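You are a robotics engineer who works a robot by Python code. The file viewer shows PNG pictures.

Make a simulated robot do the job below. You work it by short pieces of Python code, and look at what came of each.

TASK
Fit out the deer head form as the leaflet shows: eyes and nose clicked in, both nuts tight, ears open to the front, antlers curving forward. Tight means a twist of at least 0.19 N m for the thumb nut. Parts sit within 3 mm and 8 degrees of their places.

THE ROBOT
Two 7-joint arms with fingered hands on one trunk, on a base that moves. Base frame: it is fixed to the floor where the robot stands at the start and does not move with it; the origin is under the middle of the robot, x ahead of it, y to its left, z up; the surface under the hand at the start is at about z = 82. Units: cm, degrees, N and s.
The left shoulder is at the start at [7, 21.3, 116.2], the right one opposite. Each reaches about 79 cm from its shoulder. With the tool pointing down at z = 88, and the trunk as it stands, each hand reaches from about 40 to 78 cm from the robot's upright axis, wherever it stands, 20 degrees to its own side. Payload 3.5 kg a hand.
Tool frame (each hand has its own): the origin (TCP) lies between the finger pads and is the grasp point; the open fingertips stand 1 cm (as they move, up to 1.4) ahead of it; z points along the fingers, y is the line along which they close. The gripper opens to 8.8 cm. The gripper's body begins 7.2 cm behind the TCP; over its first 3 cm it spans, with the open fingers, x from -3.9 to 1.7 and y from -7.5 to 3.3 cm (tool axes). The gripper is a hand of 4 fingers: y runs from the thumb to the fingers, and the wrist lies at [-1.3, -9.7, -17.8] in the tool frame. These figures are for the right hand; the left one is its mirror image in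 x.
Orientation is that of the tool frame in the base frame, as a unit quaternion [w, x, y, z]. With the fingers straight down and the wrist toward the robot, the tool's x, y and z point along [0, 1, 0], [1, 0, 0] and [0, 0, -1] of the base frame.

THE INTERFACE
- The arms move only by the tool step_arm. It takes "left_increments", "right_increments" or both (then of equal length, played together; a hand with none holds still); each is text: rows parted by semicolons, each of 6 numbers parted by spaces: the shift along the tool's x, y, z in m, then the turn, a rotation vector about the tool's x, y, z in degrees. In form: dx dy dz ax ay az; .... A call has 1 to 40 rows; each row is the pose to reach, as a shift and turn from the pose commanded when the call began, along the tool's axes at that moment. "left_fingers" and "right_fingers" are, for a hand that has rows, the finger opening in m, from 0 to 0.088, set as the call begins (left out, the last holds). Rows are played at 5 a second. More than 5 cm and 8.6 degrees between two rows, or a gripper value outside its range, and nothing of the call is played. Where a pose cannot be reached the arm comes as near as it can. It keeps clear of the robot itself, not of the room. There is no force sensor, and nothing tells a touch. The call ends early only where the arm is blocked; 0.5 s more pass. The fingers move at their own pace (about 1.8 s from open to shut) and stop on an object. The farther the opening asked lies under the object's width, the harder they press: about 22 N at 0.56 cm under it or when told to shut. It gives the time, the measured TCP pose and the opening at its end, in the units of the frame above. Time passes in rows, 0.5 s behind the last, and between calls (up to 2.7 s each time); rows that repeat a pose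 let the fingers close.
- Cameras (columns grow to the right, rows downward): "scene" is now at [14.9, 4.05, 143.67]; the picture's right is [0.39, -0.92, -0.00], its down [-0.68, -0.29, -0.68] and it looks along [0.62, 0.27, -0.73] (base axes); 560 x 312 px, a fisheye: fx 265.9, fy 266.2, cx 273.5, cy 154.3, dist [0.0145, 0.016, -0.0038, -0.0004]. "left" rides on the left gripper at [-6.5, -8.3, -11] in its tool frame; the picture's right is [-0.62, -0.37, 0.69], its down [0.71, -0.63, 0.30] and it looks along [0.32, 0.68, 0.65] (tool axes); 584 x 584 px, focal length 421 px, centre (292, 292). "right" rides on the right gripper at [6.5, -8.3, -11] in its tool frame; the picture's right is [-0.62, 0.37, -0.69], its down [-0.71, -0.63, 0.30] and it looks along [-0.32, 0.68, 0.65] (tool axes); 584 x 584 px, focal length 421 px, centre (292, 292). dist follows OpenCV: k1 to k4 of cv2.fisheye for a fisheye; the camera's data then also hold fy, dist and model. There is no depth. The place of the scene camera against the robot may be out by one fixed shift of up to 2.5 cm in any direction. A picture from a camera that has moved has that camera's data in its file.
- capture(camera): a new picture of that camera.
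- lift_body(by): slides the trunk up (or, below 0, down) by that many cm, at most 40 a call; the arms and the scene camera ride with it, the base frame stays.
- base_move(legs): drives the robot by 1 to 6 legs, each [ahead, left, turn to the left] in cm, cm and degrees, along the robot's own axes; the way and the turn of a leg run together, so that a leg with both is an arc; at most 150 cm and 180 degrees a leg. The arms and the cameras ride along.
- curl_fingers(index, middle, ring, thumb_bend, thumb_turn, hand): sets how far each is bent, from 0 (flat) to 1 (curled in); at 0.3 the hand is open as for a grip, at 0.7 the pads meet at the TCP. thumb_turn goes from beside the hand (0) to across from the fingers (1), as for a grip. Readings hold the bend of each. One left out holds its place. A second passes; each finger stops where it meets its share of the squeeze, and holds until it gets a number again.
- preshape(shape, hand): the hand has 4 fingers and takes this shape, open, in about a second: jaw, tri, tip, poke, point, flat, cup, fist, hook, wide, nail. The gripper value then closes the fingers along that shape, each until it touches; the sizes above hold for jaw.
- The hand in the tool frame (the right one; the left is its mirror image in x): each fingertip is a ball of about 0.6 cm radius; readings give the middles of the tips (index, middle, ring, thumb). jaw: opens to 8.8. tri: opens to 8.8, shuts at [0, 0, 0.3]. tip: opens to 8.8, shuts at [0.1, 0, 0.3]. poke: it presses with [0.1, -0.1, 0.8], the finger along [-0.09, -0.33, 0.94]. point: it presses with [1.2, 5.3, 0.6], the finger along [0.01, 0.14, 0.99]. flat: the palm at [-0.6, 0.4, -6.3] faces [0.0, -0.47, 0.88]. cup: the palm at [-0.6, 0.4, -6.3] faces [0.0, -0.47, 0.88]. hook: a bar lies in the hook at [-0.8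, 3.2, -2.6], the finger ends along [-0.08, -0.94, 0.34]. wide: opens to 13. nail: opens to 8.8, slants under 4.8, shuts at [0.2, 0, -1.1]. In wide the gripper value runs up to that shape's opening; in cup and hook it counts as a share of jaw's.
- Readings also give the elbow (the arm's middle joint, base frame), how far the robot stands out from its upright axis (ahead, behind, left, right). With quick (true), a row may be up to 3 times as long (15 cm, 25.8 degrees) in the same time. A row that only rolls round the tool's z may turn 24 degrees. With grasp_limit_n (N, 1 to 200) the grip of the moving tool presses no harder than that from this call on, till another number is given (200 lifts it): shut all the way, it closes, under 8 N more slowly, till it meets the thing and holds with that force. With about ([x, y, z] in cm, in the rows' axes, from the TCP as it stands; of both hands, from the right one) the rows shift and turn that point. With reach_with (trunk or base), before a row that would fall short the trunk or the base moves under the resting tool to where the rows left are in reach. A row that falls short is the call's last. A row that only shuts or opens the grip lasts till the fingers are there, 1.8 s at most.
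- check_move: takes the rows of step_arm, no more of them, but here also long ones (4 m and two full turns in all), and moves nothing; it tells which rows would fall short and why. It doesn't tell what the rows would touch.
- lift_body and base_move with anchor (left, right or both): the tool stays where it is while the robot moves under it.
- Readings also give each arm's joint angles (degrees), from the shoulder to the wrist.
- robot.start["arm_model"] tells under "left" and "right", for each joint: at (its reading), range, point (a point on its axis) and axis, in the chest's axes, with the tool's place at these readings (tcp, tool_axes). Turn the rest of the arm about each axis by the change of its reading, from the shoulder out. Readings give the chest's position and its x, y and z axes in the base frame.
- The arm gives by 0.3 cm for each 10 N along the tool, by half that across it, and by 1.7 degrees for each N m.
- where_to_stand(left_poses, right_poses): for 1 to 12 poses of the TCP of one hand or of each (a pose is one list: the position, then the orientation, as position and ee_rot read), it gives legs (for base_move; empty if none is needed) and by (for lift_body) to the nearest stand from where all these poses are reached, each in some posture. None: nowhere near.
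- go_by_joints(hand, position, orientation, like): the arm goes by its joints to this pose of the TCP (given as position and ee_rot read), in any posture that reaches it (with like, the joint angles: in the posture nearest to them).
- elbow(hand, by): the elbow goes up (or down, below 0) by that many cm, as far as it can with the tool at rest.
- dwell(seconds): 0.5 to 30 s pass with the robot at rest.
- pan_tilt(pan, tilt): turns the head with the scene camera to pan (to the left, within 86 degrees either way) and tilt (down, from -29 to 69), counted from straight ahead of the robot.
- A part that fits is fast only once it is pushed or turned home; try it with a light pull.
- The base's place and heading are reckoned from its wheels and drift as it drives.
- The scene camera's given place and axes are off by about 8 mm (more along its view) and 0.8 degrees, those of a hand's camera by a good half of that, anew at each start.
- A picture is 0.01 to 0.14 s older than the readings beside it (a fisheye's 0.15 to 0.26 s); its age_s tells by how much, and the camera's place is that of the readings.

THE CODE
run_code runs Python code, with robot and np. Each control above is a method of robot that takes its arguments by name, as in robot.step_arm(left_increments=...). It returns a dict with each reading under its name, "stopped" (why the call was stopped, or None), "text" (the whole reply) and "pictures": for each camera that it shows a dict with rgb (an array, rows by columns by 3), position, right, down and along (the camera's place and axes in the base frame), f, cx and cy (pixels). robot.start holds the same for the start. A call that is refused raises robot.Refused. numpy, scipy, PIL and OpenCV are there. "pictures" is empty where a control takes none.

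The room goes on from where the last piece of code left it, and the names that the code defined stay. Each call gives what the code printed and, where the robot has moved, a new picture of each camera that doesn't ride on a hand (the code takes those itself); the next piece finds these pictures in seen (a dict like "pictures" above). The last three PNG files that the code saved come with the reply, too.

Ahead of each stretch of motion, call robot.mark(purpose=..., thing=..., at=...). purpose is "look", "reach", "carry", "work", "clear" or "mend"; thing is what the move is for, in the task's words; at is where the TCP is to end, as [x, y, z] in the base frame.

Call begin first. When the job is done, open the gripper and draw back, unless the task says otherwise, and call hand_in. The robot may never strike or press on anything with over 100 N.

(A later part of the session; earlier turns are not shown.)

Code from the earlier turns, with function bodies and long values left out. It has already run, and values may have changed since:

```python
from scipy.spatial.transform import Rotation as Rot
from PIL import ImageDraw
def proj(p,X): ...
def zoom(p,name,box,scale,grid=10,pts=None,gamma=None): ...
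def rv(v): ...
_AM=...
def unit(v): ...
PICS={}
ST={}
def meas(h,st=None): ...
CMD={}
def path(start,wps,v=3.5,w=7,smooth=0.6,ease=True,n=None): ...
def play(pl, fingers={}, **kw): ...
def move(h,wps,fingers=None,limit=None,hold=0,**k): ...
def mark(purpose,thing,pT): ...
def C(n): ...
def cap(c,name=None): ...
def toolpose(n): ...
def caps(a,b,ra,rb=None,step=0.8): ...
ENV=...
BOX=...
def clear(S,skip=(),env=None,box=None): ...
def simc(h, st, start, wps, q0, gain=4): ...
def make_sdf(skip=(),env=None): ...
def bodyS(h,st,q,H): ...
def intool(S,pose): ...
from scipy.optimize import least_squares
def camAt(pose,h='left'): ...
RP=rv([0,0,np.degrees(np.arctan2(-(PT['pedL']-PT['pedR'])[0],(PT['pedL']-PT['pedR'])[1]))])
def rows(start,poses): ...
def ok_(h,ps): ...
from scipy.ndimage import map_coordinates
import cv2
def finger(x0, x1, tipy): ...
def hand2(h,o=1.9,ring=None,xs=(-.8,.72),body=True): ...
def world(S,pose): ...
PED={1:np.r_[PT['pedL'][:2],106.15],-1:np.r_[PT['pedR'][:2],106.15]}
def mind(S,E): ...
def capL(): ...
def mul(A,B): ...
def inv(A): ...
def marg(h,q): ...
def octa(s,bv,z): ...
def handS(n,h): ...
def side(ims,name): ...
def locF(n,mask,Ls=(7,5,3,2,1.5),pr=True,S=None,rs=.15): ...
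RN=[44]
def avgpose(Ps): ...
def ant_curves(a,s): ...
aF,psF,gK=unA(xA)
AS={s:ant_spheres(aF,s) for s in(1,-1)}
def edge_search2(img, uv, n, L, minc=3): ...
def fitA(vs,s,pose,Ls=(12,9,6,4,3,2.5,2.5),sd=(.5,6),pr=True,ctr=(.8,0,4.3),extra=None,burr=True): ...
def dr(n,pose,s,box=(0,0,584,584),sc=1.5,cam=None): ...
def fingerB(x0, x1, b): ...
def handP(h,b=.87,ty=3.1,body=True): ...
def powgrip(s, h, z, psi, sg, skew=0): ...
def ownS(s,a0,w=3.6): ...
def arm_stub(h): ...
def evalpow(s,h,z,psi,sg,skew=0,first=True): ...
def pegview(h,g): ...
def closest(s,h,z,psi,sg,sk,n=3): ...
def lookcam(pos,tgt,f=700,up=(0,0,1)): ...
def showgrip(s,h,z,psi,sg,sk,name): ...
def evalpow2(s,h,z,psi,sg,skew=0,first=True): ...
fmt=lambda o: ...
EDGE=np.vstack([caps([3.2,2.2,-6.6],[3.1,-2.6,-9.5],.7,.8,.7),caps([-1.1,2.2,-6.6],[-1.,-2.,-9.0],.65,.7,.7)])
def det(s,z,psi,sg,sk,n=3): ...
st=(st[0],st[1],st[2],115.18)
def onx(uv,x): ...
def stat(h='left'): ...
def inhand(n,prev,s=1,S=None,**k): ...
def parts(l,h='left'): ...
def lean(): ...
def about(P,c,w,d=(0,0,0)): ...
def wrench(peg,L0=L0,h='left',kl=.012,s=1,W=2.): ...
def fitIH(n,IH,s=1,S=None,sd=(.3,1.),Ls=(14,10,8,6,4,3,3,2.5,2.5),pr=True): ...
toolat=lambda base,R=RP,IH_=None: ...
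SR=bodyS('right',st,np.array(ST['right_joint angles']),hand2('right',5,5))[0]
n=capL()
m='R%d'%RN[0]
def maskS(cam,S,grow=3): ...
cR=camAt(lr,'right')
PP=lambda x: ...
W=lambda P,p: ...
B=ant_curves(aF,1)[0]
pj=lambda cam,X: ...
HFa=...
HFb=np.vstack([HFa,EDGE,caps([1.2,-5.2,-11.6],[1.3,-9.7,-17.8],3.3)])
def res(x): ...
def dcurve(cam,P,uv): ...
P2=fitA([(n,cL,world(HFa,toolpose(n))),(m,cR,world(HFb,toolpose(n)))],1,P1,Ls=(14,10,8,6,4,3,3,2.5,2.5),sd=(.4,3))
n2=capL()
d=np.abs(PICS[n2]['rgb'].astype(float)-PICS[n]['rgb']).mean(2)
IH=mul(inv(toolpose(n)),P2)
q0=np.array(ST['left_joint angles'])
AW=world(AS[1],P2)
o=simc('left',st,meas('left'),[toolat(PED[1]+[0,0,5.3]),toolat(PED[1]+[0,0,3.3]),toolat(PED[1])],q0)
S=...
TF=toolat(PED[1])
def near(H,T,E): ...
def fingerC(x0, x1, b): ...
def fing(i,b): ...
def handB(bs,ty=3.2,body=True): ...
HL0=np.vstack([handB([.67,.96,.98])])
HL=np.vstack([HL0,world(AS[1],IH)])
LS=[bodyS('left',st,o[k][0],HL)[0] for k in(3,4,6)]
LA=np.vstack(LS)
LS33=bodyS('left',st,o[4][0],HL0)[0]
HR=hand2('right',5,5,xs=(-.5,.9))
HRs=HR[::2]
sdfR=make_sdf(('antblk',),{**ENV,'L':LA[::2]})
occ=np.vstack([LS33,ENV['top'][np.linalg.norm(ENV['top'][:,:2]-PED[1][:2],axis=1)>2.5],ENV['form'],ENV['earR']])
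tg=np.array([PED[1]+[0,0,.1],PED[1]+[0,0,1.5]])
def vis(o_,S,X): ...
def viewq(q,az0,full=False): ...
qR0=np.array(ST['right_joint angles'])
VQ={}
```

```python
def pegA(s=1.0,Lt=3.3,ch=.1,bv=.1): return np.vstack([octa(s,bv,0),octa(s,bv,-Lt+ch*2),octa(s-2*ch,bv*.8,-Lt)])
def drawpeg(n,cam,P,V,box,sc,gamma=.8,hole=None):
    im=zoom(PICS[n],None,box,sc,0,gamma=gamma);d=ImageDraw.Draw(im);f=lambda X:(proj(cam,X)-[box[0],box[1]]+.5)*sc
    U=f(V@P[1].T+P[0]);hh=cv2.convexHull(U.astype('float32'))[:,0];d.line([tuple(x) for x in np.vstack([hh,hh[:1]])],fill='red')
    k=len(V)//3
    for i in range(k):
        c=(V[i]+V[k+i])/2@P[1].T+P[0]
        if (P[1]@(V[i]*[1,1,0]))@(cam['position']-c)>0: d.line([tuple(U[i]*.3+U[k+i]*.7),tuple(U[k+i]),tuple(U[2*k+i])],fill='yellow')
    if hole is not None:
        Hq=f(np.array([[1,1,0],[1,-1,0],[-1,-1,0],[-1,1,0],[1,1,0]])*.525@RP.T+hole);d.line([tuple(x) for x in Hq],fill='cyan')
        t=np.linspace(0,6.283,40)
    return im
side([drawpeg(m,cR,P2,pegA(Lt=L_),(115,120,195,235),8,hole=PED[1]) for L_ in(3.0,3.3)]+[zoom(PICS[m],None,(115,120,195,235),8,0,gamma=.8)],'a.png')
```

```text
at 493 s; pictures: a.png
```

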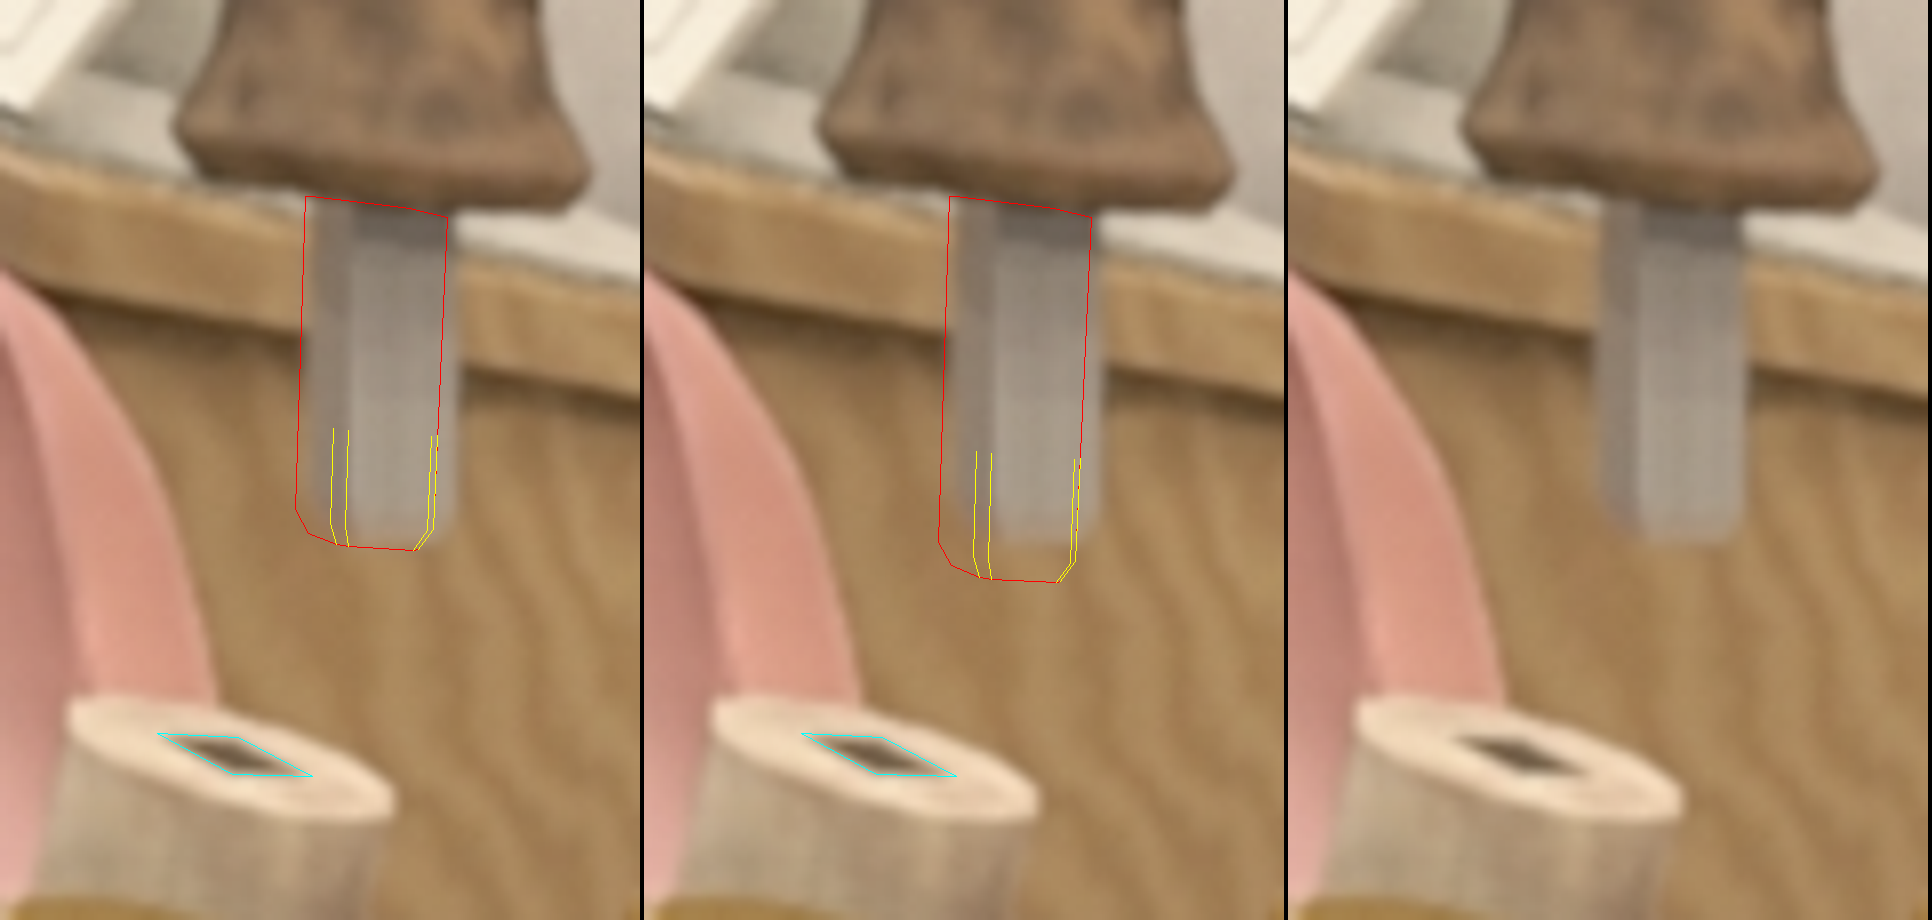

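```python
def pegedges(P,o,s=1.0,Lt=3.0,ch=.11,lc=.22,z0=-.55,zcut=None):
    h=s/2;ol=P[1].T@(o-P[0]);cs=np.array([[h,h],[-h,h],[-h,-h],[h,-h]]);fn=np.array([[0,1],[-1,0],[0,-1],[1,0]]);fv=fn@ol[:2]>h;X=[];T=[];K=[]
    for i in range(4):
        if fv[i] or fv[i-1]:
            zz=np.arange(z0,-Lt+lc+.1,-.09);inner=fv[i] and fv[i-1];c=cs[i]*(1-.04)
            X+=[[*c,z] for z in zz];T+=[[0,0,1]]*len(zz);K+=[1 if inner else 0]*len(zz)
        if fv[i]:
            a,b=cs[i]*(h-ch)/h,cs[(i+1)%4]*(h-ch)/h
            for t in np.linspace(.15,.85,6): X.append([*(a+t*(b-a)),-Lt]);T.append([*(b-a),0]);K.append(2)
    X,T,K=np.array(X,float),np.array(T,float),np.array(K)
    if zcut is not None: k=(X@P[1].T+P[0])[:,2]>zcut;X,T,K=X[k],T[k],K[k]
    return X,T,K
def fitPeg(vs,P0,sd=(.3,2.5),Ls=(4,3,2,1.5,1.5),s=1.0,pr=True,zcut=None,Lt=3.0):
    c0=P0[0]+P0[1]@[0,0,-Lt];Pp=lambda x:(rv(x[3:6])@(P0[0]-c0)+c0+x[:3],rv(x[3:6])@P0[1]);x=np.zeros(7)
    for L in Ls:
        P=Pp(x);obs=[]
        for n,cam in vs:
            X,T,K=pegedges(P,cam['position'],s,Lt,zcut=zcut);Xw=X@P[1].T+P[0];uv=proj(cam,Xw);t=proj(cam,Xw+.01*T@P[1].T)-uv;nn=np.c_[t[:,1],-t[:,0]]/np.linalg.norm(t,axis=1)[:,None]
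            e,g=edge_search2(PICS[n]['rgb'].astype(float),uv,nn,L,2);g&=(uv.min(1)>3)&(uv.max(1)<580);obs.append((cam,X[g],e[g],nn[g],np.array([.5,.7,.5])[K[g]],K[g]))
        def raw(x): Q=Pp(x);return np.concatenate([((proj(cam,(X*[1+x[6],1+x[6],1])@Q[1].T+Q[0])-e)*nn).sum(1)/w for cam,X,e,nn,w,K in obs])
        c=max(L*.6,1.);f=lambda x:np.r_[np.sign(raw(x))*c*np.sqrt(np.log1p((raw(x)/c)**2)),x[:3]/sd[0],x[3:6]/sd[1],x[6]/.04]
        s_=least_squares(f,x,x_scale=[.1]*3+[1]*3+[.03]);x=s_.x
    if pr: print('peg',[np.bincount(o_[5],minlength=3).tolist() for o_ in obs],'med %.2f'%(np.median(np.abs(raw(x)))*.5),'d',x.round(2),'sd',np.sqrt(np.diag(np.linalg.pinv(s_.jac.T@s_.jac))).round(2))
    fitPeg.e=[o_[2] for o_ in obs];return Pp(x)
def showpeg(n,cam,P,hole,k=0,w=45,sc=8):
    u=pj(cam,(P[0]+hole)/2);box=(int(u[0]-w),int(u[1]-w*1.25),int(u[0]+w),int(u[1]+w*1.25));im=drawpeg(n,cam,P,pegA(1.0,3.0,.11,.04),box,sc,hole=hole);d=ImageDraw.Draw(im)
    for e in (fitPeg.e[k]-[box[0],box[1]]+.5)*sc: d.ellipse([e[0]-1,e[1]-1,e[0]+1,e[1]+1],fill='lime')
    return im
PG=fitPeg([(m,cR)],P2);tip=lambda P:P[0]+P[1]@[0,0,-3.]
print(tip(PG)-PED[1],Rot.from_matrix(PG[1]@RP.T).as_rotvec()*57.3,'peg frame in model frame',Rot.from_matrix(P2[1].T@PG[1]).as_rotvec()*57.3,P2[1].T@(PG[0]-P2[0]))
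showpeg(m,cR,PG,PED[1]).save('a.png')
```

```text
peg [[48, 24, 8]] med 0.10 d [ 0.06 -0.15  0.12 -0.34 -2.5  -1.88  0.05] sd [0.21 0.2  0.06 1.6  1.47 0.94 0.01]
[-0.42 -1.52  2.8 ] [ -9.32 -10.12 -23.34] peg frame in model frame [ 0.22 -2.18 -2.26] [ 0.01 -0.14  0.09]
at 493 s; pictures: a.png
```

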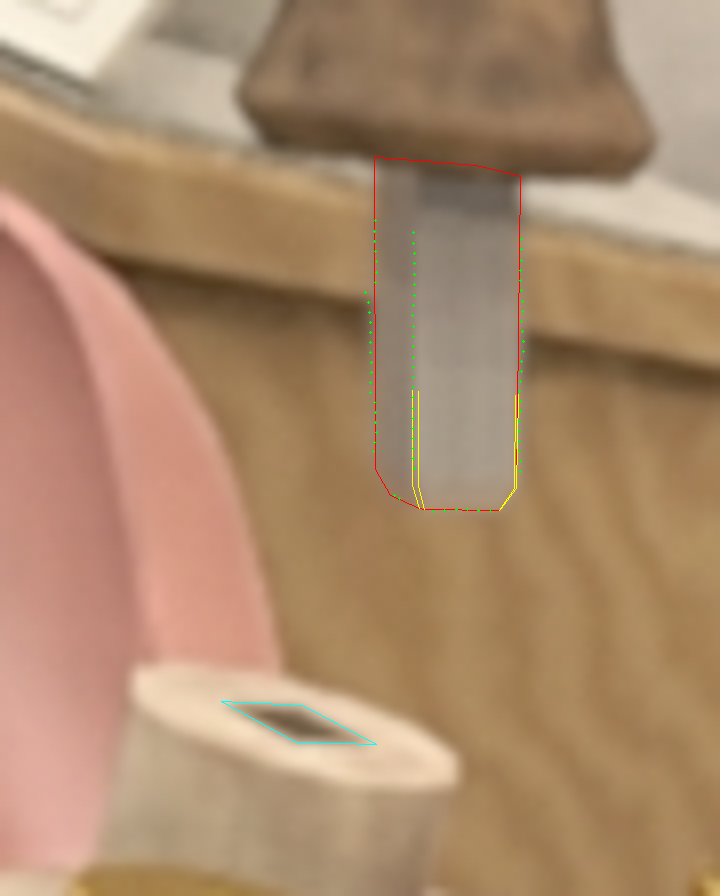

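```python
def aim(PG,hole,gap,R=RP,h='left'):
    # the commanded pose that puts the peg's tip 'gap' over the hole
    dR=R@PG[1].T;t=tip(PG);c,Rc=CMD[h];return dR@(c-t)+hole+[0,0,gap],dR@Rc
def lookL(IH,s=1,hole=None,PG0=None,two=None):
    n=capL();RN[0]+=1;m='R%d'%RN[0];cap('right',m)
    lr=locF(m,maskS(C(m),np.vstack([world(handS(m,'right'),toolpose(m)),world(HFb,toolpose(n)),world(AS[s][:12],mul(toolpose(n),IH))])));cR=camAt(lr,'right')
    return n,m,cR
T1=aim(PG,PED[1],1.0);ps=path(CMD['left'],[T1],v=1.2,w=4.5);ok_('left',ps);IP=mul(inv(toolpose(n)),PG)
mark('carry','left antler',T1[0]);r=play({'left':ps},{'left':None});stat()
n,m,cR=lookL(IH);print(n,m,ST['left_joint angles'])
P2=fitA([(n,C(n),world(HFa,toolpose(n)))],1,mul(toolpose(n),IH),Ls=(14,10,8,6,4,3,3,2.5,2.5),sd=(.3,2));print('in hand change',Rot.from_matrix(P2[1]@mul(toolpose(n),IH)[1].T).as_rotvec()*57.3)
side([dr(n,P2,1),zoom(PICS[m],None,(0,0,584,584),1.5,0,gamma=.85)],'a.png')
```

```text
left at [ 80.4  -21.96 114.61] err [-0.15 -0.01 -0.1 ] rot err [ 0.24 -0.26 -0.02] open 2.75 q [102.8, -12.6, -36.5, 27.4, 58.7, -56.5, 125.6]
495.5 [0.67, 0.96, 1.0, 0.48, 1.0] [[-0.52, 0.95, 0.35], [0.81, -1.26, -4.25], [2.69, -2.19, -5.5], [0.14, -3.21, 0.36]] defl [-0.15 -0.01 -0.1 ] [ 0.24 -0.26 -0.02]
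R60 [21 36 36 26 40 26] med [0.22, 0.52, 0.2, 0.24, 0.25, 0.42] shift [-0.14 -0.19  0.21 -0.25  0.25 -0.04] sd [0.06 0.04 0.03]
L174 R60 [102.8, -12.6, -36.5, 27.4, 58.7, -56.5, 125.6]
[133] med px [0.68] d [-0.06 -0.07  0.22 -1.75 -0.48 -2.94] sd [0.04 0.05 0.03 0.26 0.32 0.21]
in hand change [-1.75 -0.48 -2.94]
at 495 s; pictures: scene, a.png
```

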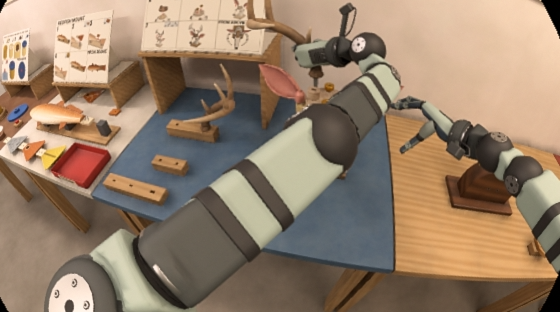

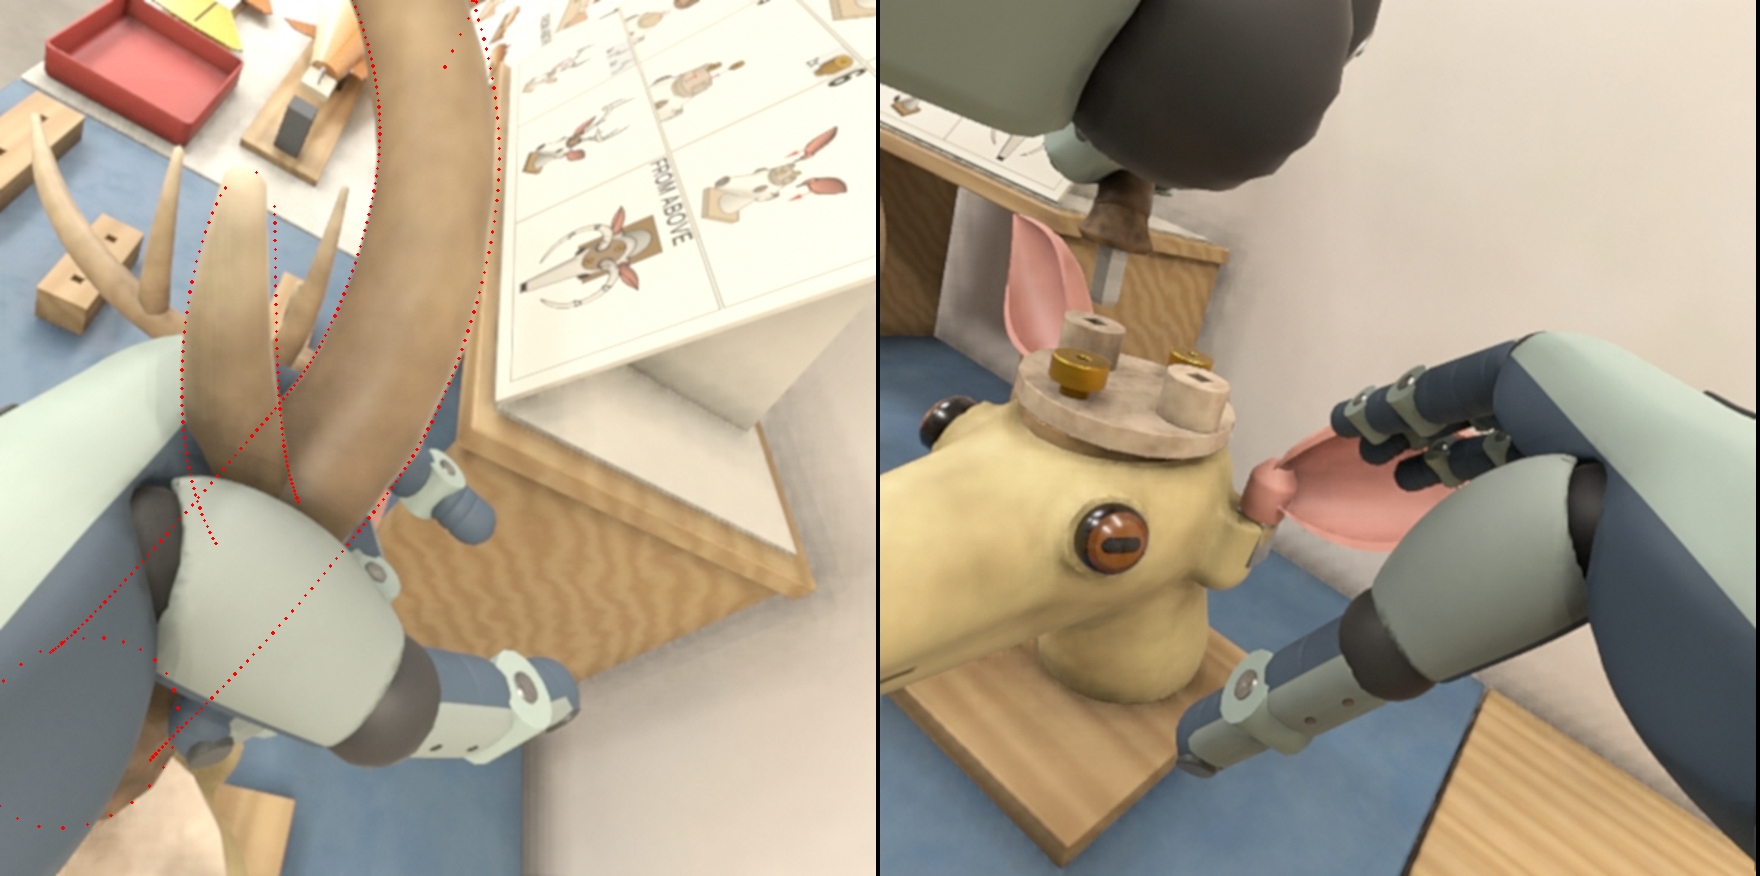

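```python
PGp=mul(P2,mul(inv(mul(toolpose('L172'),IH)),PG))
PG=fitPeg([(m,cR)],PGp);print(tip(PG)-PED[1],Rot.from_matrix(PG[1]@RP.T).as_rotvec()*57.3,'pred',tip(PGp)-PED[1],Rot.from_matrix(PGp[1]@RP.T).as_rotvec()*57.3)
IH=mul(inv(toolpose(n)),P2)
SN=[0];print([k for k in PICS if k.startswith('S')][-3:])
cap('scene','SA1');cs=C('SA1');print(cs['position'],pj(cs,PED[1]),pj(cs,PED[-1]))
side([showpeg(m,cR,PG,PED[1]),zoom(PICS['SA1'],None,(290,60,345,116),16,0,gamma=.8)],'a.png')
```

```text
peg [[48, 24, 12]] med 0.10 d [-0.12  0.06  0.15 -0.33 -0.24 -2.79  0.05] sd [0.2  0.2  0.07 1.7  1.6  0.87 0.01]
[-0.11 -0.22  1.34] [-1.97 -0.91 -5.48] pred [ 0.01 -0.27  1.19] [-1.62 -0.7  -2.69]
['S39', 'S40', 'S41']
[ 18.31 -30.94 140.08] [313.55  89.12] [342.75  93.63]
at 495 s; pictures: a.png
```

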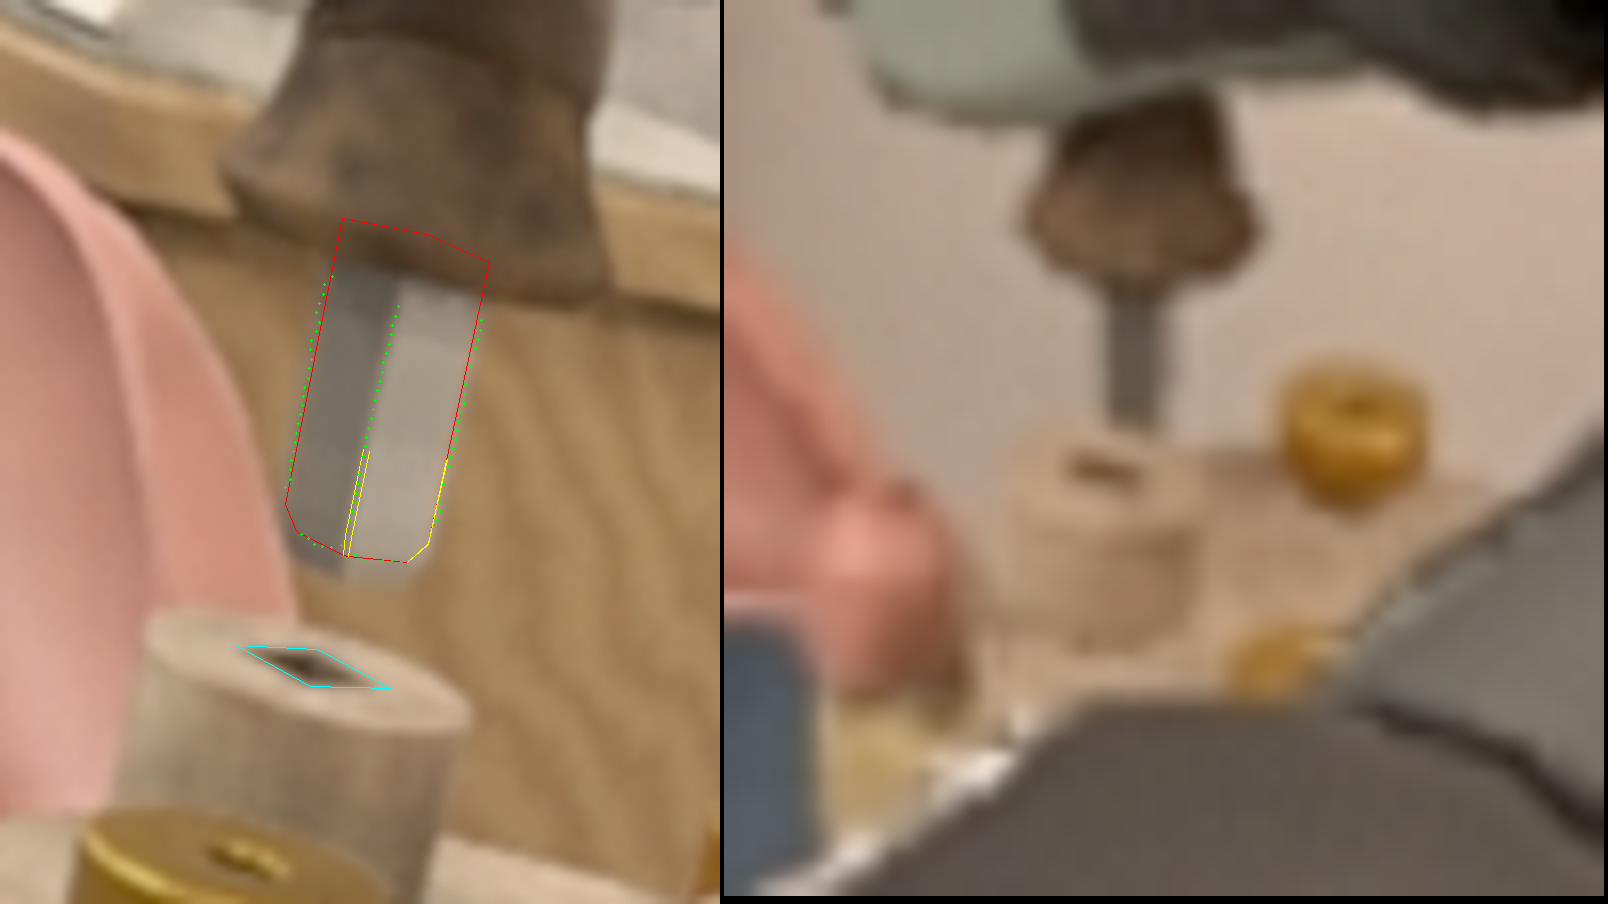

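```python
def sceneavg(k=4):
    SN[0]+=1;nm='SA%d'%(SN[0]+1);A=[]
    for i in range(k): cap('scene',nm);A.append(PICS[nm]['rgb'].astype(float))
    PICS[nm]['avg']=np.mean(A,0);return nm
def holecen(nm,hole,pr=True):
    cs=C(nm);a=PICS[nm]['avg'].mean(2);u=pj(cs,hole);x0,y0=int(round(u[0])),int(round(u[1]));g=cv2.GaussianBlur(a,(0,0),.7)[y0-2:y0+4,x0-4:x0+5];iy,ix=np.unravel_index(g.argmin(),g.shape);x0,y0=x0-4+ix,y0-2+iy
    yy,xx=np.mgrid[y0-2:y0+3,x0-4:x0+5];w=a[y0-2:y0+3,x0-4:x0+5];e1=pj(cs,hole+RP@[0,.5,0])-u;e2=pj(cs,hole+RP@[.5,0,0])-u;Mi=np.linalg.inv(np.c_[e1,e2]);from scipy.special import erf
    def mod(p):
        d=np.stack([xx-p[0],yy-p[1]],-1)@Mi.T;s1=p[4]*np.linalg.norm(Mi[0]);s2=p[4]*np.linalg.norm(Mi[1]);f=lambda t,s:.5*(erf((t+1.05)/s/1.414)-erf((t-1.05)/s/1.414));return p[2]+p[5]*(xx-x0)+p[6]*(yy-y0)-p[3]*f(d[...,0],s1)*f(d[...,1],s2)
    s_=least_squares(lambda p:(mod(p)-w).ravel(),[x0,y0,w.max(),80,.6,0,0]);
    if pr: print('hole px',s_.x[:2].round(2),'offset',(s_.x[:2]-u).round(2),'rms %.1f'%np.std(s_.fun),s_.x[2:].round(1))
    return s_.x[:2]-u
def pegscene(nm,P,off,zs,pr=True):
    # lateral offset (cm, to the picture's left) of the seen peg from the pose P, at heights zs of the peg frame
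    cs=C(nm);a=PICS[nm]['avg'];g=a[...,0];out=[];v=unit(P[0]-cs['position']);lat=unit(np.cross([0,0,1],v));from scipy.special import erf
    t=np.arange(-1.2,1.21,.06)
    for z in zs:
        c=P[0]+P[1]@[0,0,z];uv=proj(cs,c+t[:,None]*lat)+off;pr_=map_coordinates(g,[uv[:,1],uv[:,0]],order=3)
        f=lambda p:p[1]+(p[2]-p[1])*.5*(1+erf((t-p[0])/.3))-p[3]*.5*(erf((t-p[0]+p[4])/p[5])-erf((t-p[0]-p[4])/p[5]))-pr_
        s_=least_squares(f,[t[pr_.argmin()]*.8,pr_[0],pr_[-1],70,.52,.22]);out.append([z,s_.x[0],s_.x[4],np.std(s_.fun)])
    out=np.array(out)
    if pr: print(out.round(2).tolist())
    return lat,out
def fitPegZ(vs,P0,**k):
    best=None
    for dz in(-.35,-.2,0,.15):
        P=fitPeg(vs,(P0[0]+[0,0,dz],P0[1]),pr=False,**k);print('   dz',dz,(tip(P)-P0[0]-P0[1]@[0,0,-3]).round(2))
        if best is None or tip(P)[2]<tip(best)[2]-.03: best=P
    return fitPeg(vs,best,Ls=(1.5,1.5),**k)
nm=sceneavg();off=holecen(nm,PED[1])
PG=fitPeg([(m,cR)],(PG[0]+[0,0,-.27],PG[1]),Ls=(2,1.5,1.5));print(tip(PG)-PED[1],Rot.from_matrix(PG[1]@RP.T).as_rotvec()*57.3)
lat,o_=pegscene(nm,PG,off,np.arange(-1.4,-2.8,-.2))
showpeg(m,cR,PG,PED[1]).save('a.png')
```

```text
hole px [313.22  89.1 ] offset [-0.32 -0.02] rms 6.6 [133.7  55.2   0.4  -2.    1.3]
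peg [[47, 24, 12]] med 0.09 d [-0.04 -0.05  0.04 -0.23  0.08 -0.33  0.05] sd [0.2  0.2  0.07 1.65 1.62 0.87 0.01]
[-0.15 -0.27  1.11] [-2.2  -0.83 -5.81]
[[-1.4, -0.08, 0.5, 1.76], [-1.6, -0.09, 0.5, 1.62], [-1.8, -0.11, 0.5, 1.86], [-2.0, -0.12, 0.51, 1.77], [-2.2, -0.13, 0.5, 1.58], [-2.4, -0.12, 0.48, 1.61], [-2.6, -0.11, 0.45, 1.38]]
at 495 s; pictures: a.png
```

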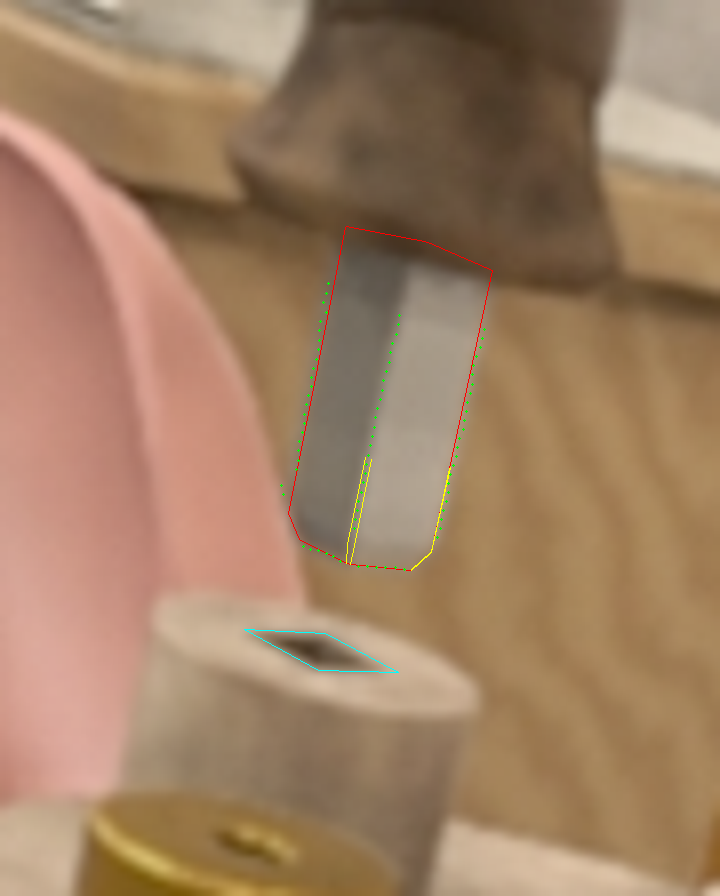

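```python
def addlos(P,cam,lat,d): los=unit(tip(P)-cam['position']);return P[0]+los*d/(los@lat),P[1]
PG=addlos(PG,cR,lat,-.13);t_=tip(PG);PG=about(PG,t_,[-.7,.7,0]);print(tip(PG)-PED[1],Rot.from_matrix(PG[1]@RP.T).as_rotvec()*57.3)
T1=aim(PG,PED[1],.3);T2=aim(PG,PED[1],-3.4);T3=aim(PG,PED[1],-4.6)
print(robot.check_move(left_increments=rows(CMD['left'],[T1,T2,T3]))['text'][:600])
q0=np.array(ST['left_joint angles']);o=simc('left',st,meas('left'),[T1,T2],q0)
for q,e in o: S=bodyS('left',st,q,HL0)[0];c=clear(S);k=min(c,key=c.get);print(q.round(),round(e,2),k,round(c[k],1),'right',round(float(mind(S,SR)),1),fmt(clear(S[len(HL0):],skip=list(BOX))))
```

```text
[-0.29 -0.41  1.16] [-2.93 -0.17 -5.79]
every row is in reach
left fingertips at the last pose, as now bent (base frame): [[81.8, 10.7, 109.2], [80.4, 5.6, 109.7], [80.4, 3.5, 108.4], [84.9, 7.8, 109.7]]
[ 99. -12. -47.  24.  52. -65. 132.] 0.01 earL 5.2 right 5.1 {'antR': 31.2, 'form': 13.8, 'plate': 12.0, 'top': 11.9, 'earR': 13.7, 'earL': 20.1}
[ 95. -11. -55.  22.  44. -72. 141.] 0.01 earL 3.9 right 4.6 {'antR': 30.0, 'form': 12.0, 'plate': 10.3, 'top': 10.2, 'earR': 11.8, 'earL': 19.0}
[ 93. -11. -57.  21.  43. -73. 144.] 0.01 earL 2.6 right 3.8 {'antR': 29.5, 'form': 10.6, 'plate': 8.7, 'top': 8.6, 'earR': 10.3, 'earL': 18.0}
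[ 92. -11. -57.  21.  42. -73. 145.] 0.0 earL 2.1 right 3.5 {'antR': 29.3, 'form': 9.9, 'plate': 8.0, 'top': 7.9, 'earR': 9.8, 'earL': 17.6}
at 495 s; pictures: scene
```

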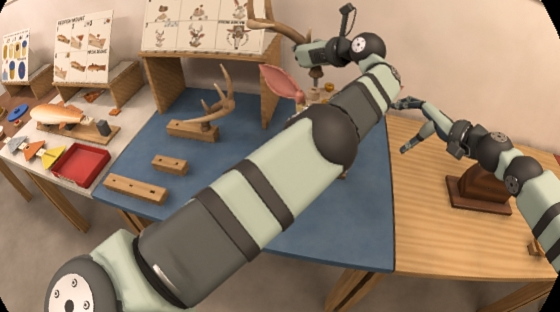

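```python
def measure(PGp,s=1,hole=None,zcut=None,zs=np.arange(-1.4,-2.7,-.2),scene=True,dzs=(0,)):
    global n,m,cR,nm
    hole=PED[s] if hole is None else hole
    n,m,cR=lookL(IH,s)
    P=fitPeg([(m,cR)],PGp,Ls=(3,2,1.5,1.5),zcut=zcut)
    if scene:
        nm=sceneavg();off=holecen(nm,hole) if zcut is None else measure.off;measure.off=off
        lat,o_=pegscene(nm,P,off,zs);P=addlos(P,cR,lat,np.median(o_[:,1]))
    print(n,m,'tip',(tip(P)-hole).round(2),'rot',(Rot.from_matrix(P[1]@RP.T).as_rotvec()*57.3).round(1));return P
IP=mul(inv(toolpose(n)),PG);nA=n
r=move('left',[T1],v=.7,w=2.5);stat();print(ST['left_joint angles'],lean())
PG=measure((PED[1]+[0,0,3.3],RP))
side([showpeg(m,cR,PG,PED[1]),zoom(PICS[nm],None,(290,60,345,116),16,0,gamma=.8)],'a.png');side([zoom(PICS[k],None,(0,0,584,584),1.2,0,gamma=.7) for k in(nA,n)],'b.png')
```

```text
left at [ 80.29 -21.34 113.93] err [-0.1  -0.04 -0.15] rot err [ 0.25 -0.13 -0.3 ] open 2.75 q [96.8, -12.1, -55.4, 23.2, 45.9, -71.9, 138.6]
496.9 [0.67, 0.96, 1.0, 0.48, 1.0] [[-0.52, 0.95, 0.35], [0.81, -1.26, -4.25], [2.69, -2.19, -5.5], [0.14, -3.21, 0.36]] defl [-0.1  -0.04 -0.15] [ 0.25 -0.13 -0.3 ]
[96.8, -12.1, -55.4, 23.2, 45.9, -71.9, 138.6] [ 0.27 -0.09]
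R61 [21 36 36 26 40 25] med [0.07, 0.49, 0.18, 0.24, 0.25, 0.34] shift [-0.16 -0.2   0.18 -0.18  0.18 -0.04] sd [0.06 0.04 0.03]
peg [[47, 24, 12]] med 0.10 d [-0.11  0.01 -0.04  0.26 -0.38 -0.65  0.04] sd [0.2  0.2  0.07 1.69 1.65 0.89 0.01]
hole px [313.05  88.53] offset [-0.56 -0.6 ] rms 10.5 [131.6 144.6   1.3   0.5   0.3]
[[-1.4, 0.09, 0.51, 1.83], [-1.6, 0.1, 0.52, 1.48], [-1.8, 0.11, 0.49, 1.8], [-2.0, 0.12, 0.46, 1.69], [-2.2, 0.12, 0.45, 1.33], [-2.4, 0.12, 0.46, 1.24], [-2.6, 0.11, 0.48, 1.92]]
L175 R61 tip [0.01 0.14 0.21] rot [ 0.3 -0.4 -0.7]
at 497 s; pictures: scene, a.png, b.png
```

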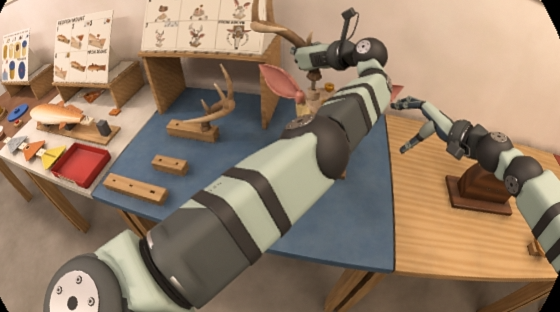

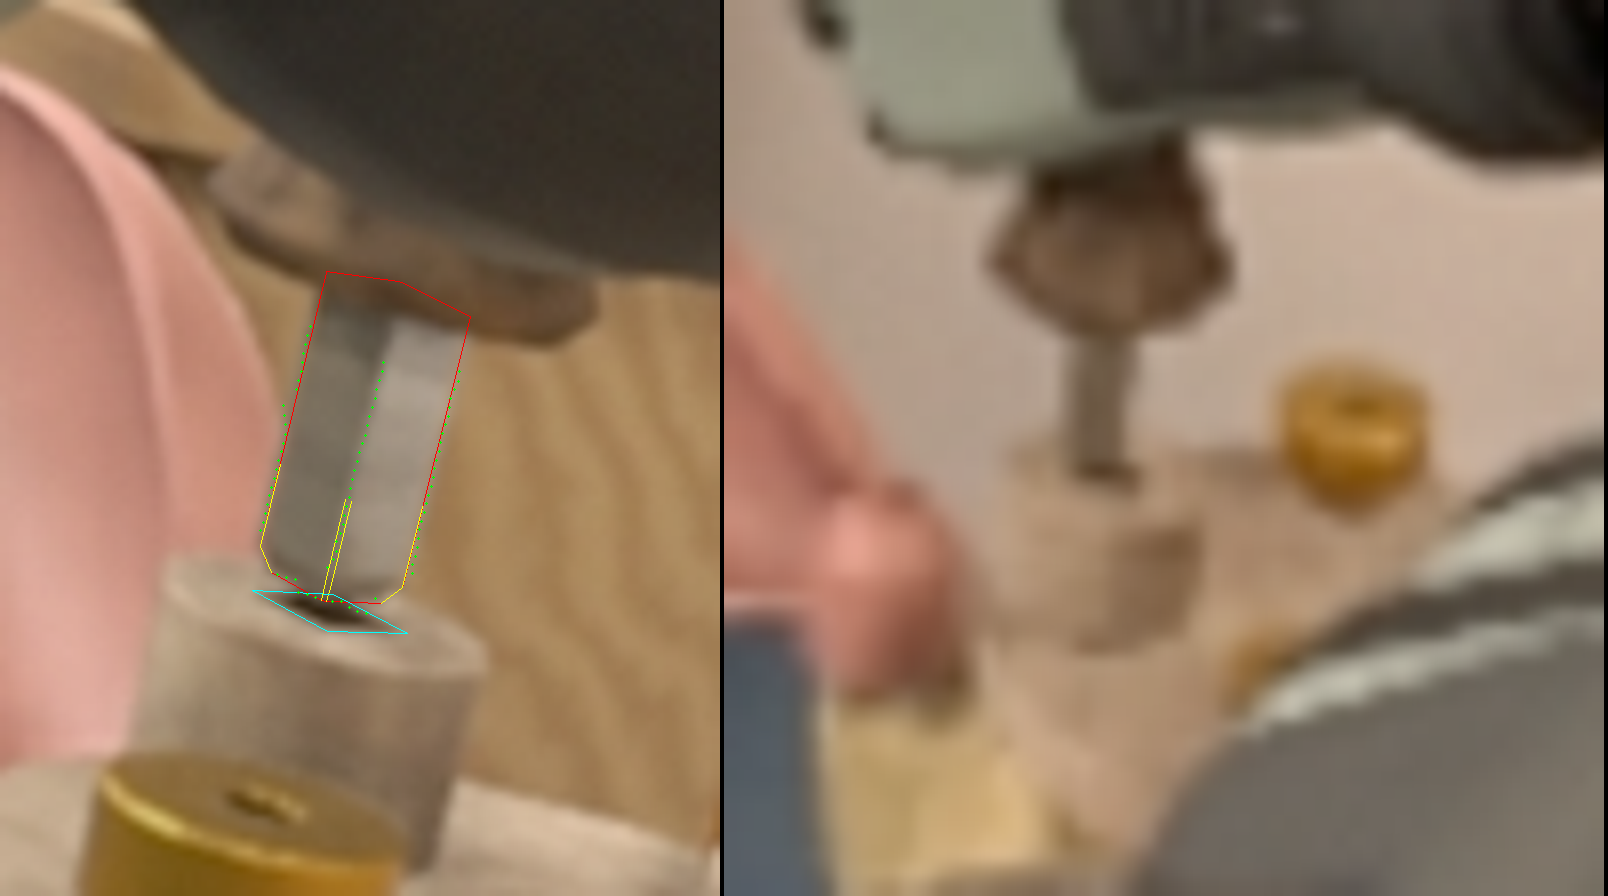

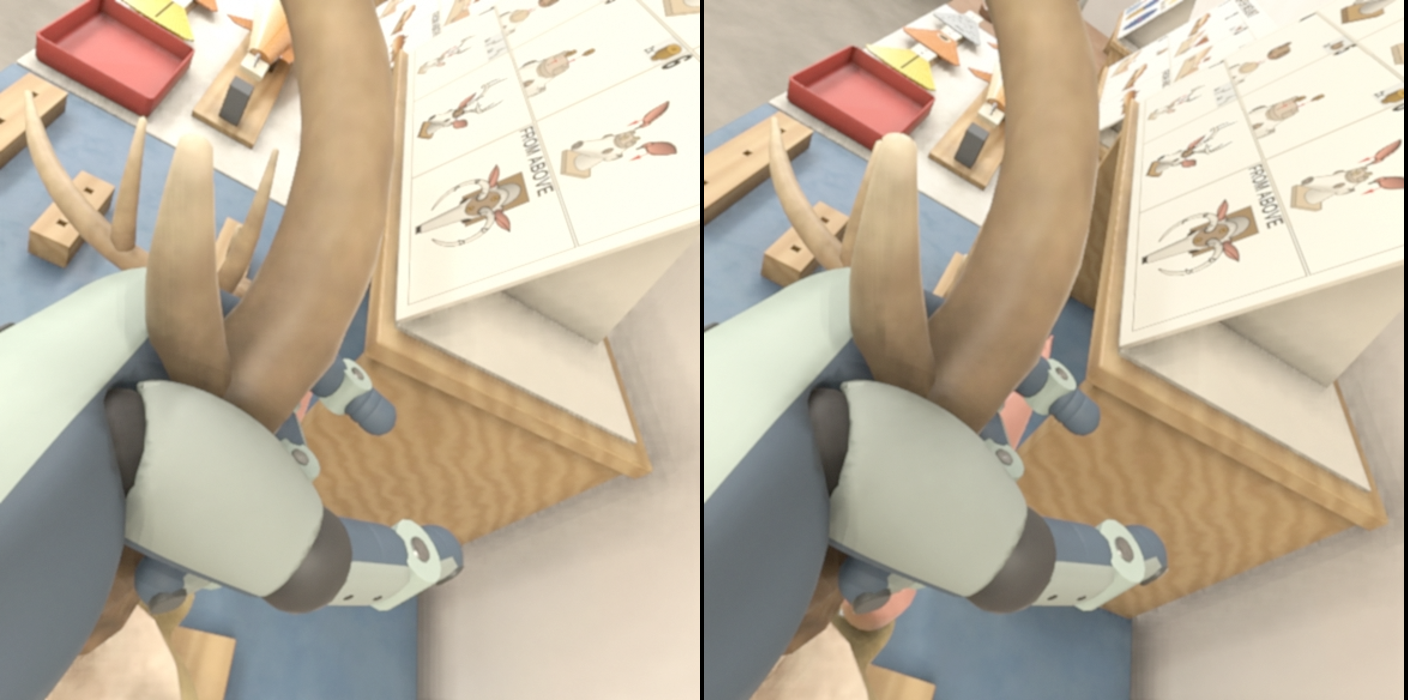

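```python
def sceneoff(nm,ref,offref,pt,hole,w=7):
    # carry the hole's pixel over from an earlier picture by the shift of a patch about pt
    a,b=PICS[ref]['avg'],PICS[nm]['avg'];u0,u1=pj(C(ref),pt),pj(C(nm),pt);yy,xx=np.mgrid[-w:w+1,-w:w+1].astype(float)
    sm=lambda A,u:np.stack([map_coordinates(cv2.GaussianBlur(A[...,k],(0,0),.6),[yy+u[1],xx+u[0]],order=3) for k in range(3)],-1);T=sm(a,u0)
    s_=least_squares(lambda p:(sm(b,u1+p[:2])*p[2:5]+p[5]-T).ravel(),[0,0,1,1,1,0]);print('patch shift',s_.x[:2].round(2),'rms %.1f'%np.std(s_.fun));return offref+s_.x[:2]
print([k for k in PICS if k.startswith('SA')]);REF='SA2';OFFREF=np.array([-.32,-.02])
tops=ENV['top'];NB=np.array([78.3,-29.7,105.3]);print(pj(C(REF),NB))
off=sceneoff(nm,REF,OFFREF,NB,PED[1],6);off2=sceneoff(nm,REF,OFFREF,np.array([78.5,-21.,101.]),PED[1],6)
PG=fitPeg([(m,cR)],PG,Ls=(1.5,1.5));lat,o_=pegscene(nm,PG,(off+off2)/2,np.arange(-1.4,-2.3,-.2));PG=addlos(PG,cR,lat,np.median(o_[:,1]));print(tip(PG)-PED[1],Rot.from_matrix(PG[1]@RP.T).as_rotvec()*57.3)
```

```text
['SA1', 'SA2', 'SA3']
[328.85  86.45]
patch shift [-0.04  0.03] rms 2.5
patch shift [ 0.05 -0.05] rms 2.6
peg [[47, 24, 12]] med 0.09 d [-0.04 -0.04  0.02  0.28 -0.27 -0.06  0.04] sd [0.2  0.2  0.07 1.68 1.66 0.89 0.01]
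[[-1.4, 0.1, 0.52, 1.52], [-1.6, 0.11, 0.5, 1.68], [-1.8, 0.12, 0.47, 1.78], [-2.0, 0.12, 0.45, 1.45], [-2.2, 0.12, 0.46, 1.18]]
[0.1  0.23 0.18] [ 0.53 -0.64 -0.72]
at 497 s; pictures: none, as the robot has not moved
```

```python
def measure(PGp,s=1,zcut=None,zs=np.arange(-1.4,-2.3,-.2)):
    global n,m,cR,nm
    hole=PED[s];n,m,cR=lookL(IH,s);P=fitPeg([(m,cR)],PGp,Ls=(3,2,1.5,1.5),zcut=zcut)
    nm=sceneavg();off=(sceneoff(nm,REF,OFFREF,NB,hole,6)+sceneoff(nm,REF,OFFREF,np.array([78.5,-21.,101.]),hole,6))/2
    lat,o_=pegscene(nm,P,off,zs);P=addlos(P,cR,lat,np.median(o_[:,1]))
    print(n,m,'tip',(tip(P)-hole).round(2),'rot',(Rot.from_matrix(P[1]@RP.T).as_rotvec()*57.3).round(1));return P
T1=aim(PG,PED[1],.17,R=avgpose([(np.zeros(3),RP),(np.zeros(3),PG[1])])[1])
r=move('left',[T1],v=.3,w=1,hold=1);stat();print(lean())
PG=measure((PED[1]+[0,0,3.17],RP))
side([showpeg(m,cR,PG,PED[1]),zoom(PICS[nm],None,(290,60,345,116),16,0,gamma=.8)],'a.png')
```

```text
left at [ 80.2  -21.38 113.93] err [-0.1   0.07 -0.08] rot err [ 0.39 -0.32  0.06] open 2.75 q [96.6, -12.0, -56.6, 22.6, 44.4, -73.4, 140.0]
497.5 [0.67, 0.96, 1.0, 0.48, 1.0] [[-0.52, 0.95, 0.35], [0.81, -1.26, -4.25], [2.69, -2.19, -5.5], [0.14, -3.21, 0.36]] defl [-0.1   0.07 -0.08] [ 0.39 -0.32  0.06]
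[ 0.27 -0.09]
R62 [21 36 36 26 40 26] med [0.1, 0.5, 0.18, 0.26, 0.24, 0.33] shift [-0.18 -0.2   0.2  -0.2   0.2  -0.09] sd [0.06 0.04 0.03]
peg [[48, 24, 12]] med 0.08 d [-0.1  -0.05 -0.18 -0.92  0.39 -0.09  0.04] sd [0.2  0.2  0.08 1.66 1.64 0.91 0.01]
patch shift [-0.1   0.03] rms 3.6
patch shift [-0.06  0.01] rms 1.4
[[-1.4, 0.03, 0.47, 3.47], [-1.6, 0.05, 0.49, 3.04], [-1.8, 0.06, 0.5, 1.84], [-2.0, 0.06, 0.5, 1.24], [-2.2, 0.06, 0.51, 1.19]]
L176 R62 tip [-0.04  0.01 -0.03] rot [-0.9  0.4 -0.1]
at 497 s; pictures: scene, a.png
```

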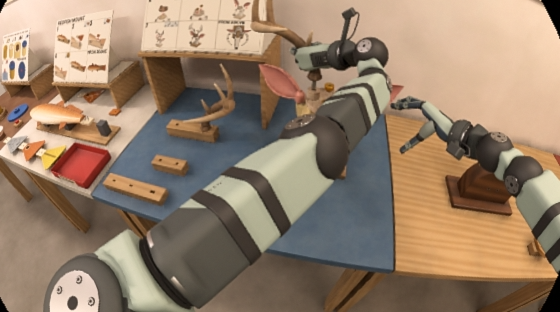

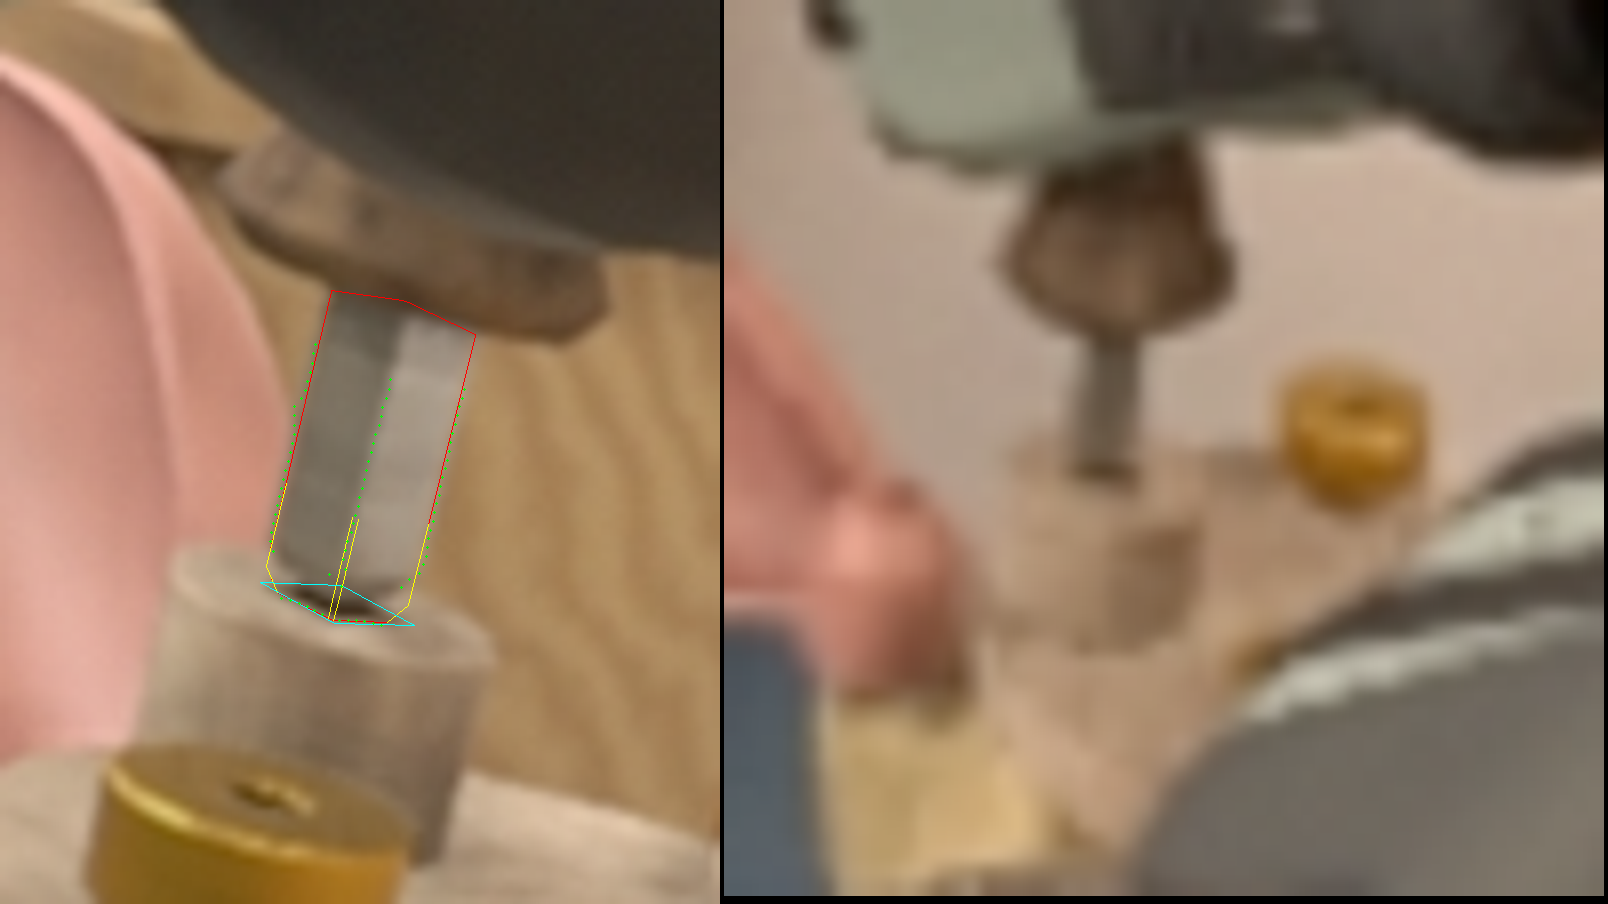

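```python
LB=lean().copy();RB=np.array([.32,-.24,-.08])
def wrench2(peg,h='left',kl=.012):
    m_=meas(h);dl=lean()-LB;dirr=unit(m_[0][:2]-np.array(st[:2]));rad=dl@dirr;tan=dl@[-dirr[1],dirr[0]];Rr=np.linalg.norm(m_[0][:2]-np.array(st[:2]))/100
    Ft=tan/kl/1.05;F=np.r_[Ft*np.array([-dirr[1],dirr[0]]),-rad/kl/Rr];M=(Rot.from_matrix(m_[1]@CMD[h][1].T).as_rotvec()*57.3-RB-[-dl[1],dl[0],0])/1.7
    Mp=M-np.cross((peg-m_[0])/100,F);print('F',F.round(1),'Mpeg',Mp.round(2));return F,Mp
def views(box=(105,135,195,247),sbox=(290,60,345,116)):
    global n,m,nm
    nA=n;n=capL();RN[0]+=1;m='R%d'%RN[0];cap('right',m);nm=sceneavg(1)
    side([zoom(PICS[m],None,box,8,0,gamma=.8),zoom(PICS[nm],None,sbox,16,0,gamma=.8)],'a.png');side([zoom(PICS[k],None,(0,0,584,584),1.2,0,gamma=.7) for k in(nA,n)],'b.png')
mark('work','left antler',CMD['left'][0]-[0,0,3.3])
c,Rc=CMD['left'];r=move('left',[(c+[.03,0,-.9],Rc)],v=.22,w=1);stat();wrench2(PED[1]-[0,0,.3]);views()
```

```text
left at [ 80.17 -21.46 112.76] err [-0.16 -0.02 -0.35] rot err [ 0.45 -0.17 -0.04] open 2.75 q [95.8, -12.1, -56.0, 22.9, 45.1, -72.7, 140.2]
499.0 [0.67, 0.96, 1.0, 0.48, 1.0] [[-0.52, 0.95, 0.35], [0.81, -1.26, -4.25], [2.69, -2.19, -5.5], [0.14, -3.21, 0.36]] defl [-0.16 -0.02 -0.35] [ 0.45 -0.17 -0.04]
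F [ 0.  -0.4  0.3] Mpeg [ 0.12  0.03 -0.  ]
at 499 s; pictures: scene, a.png, b.png
```

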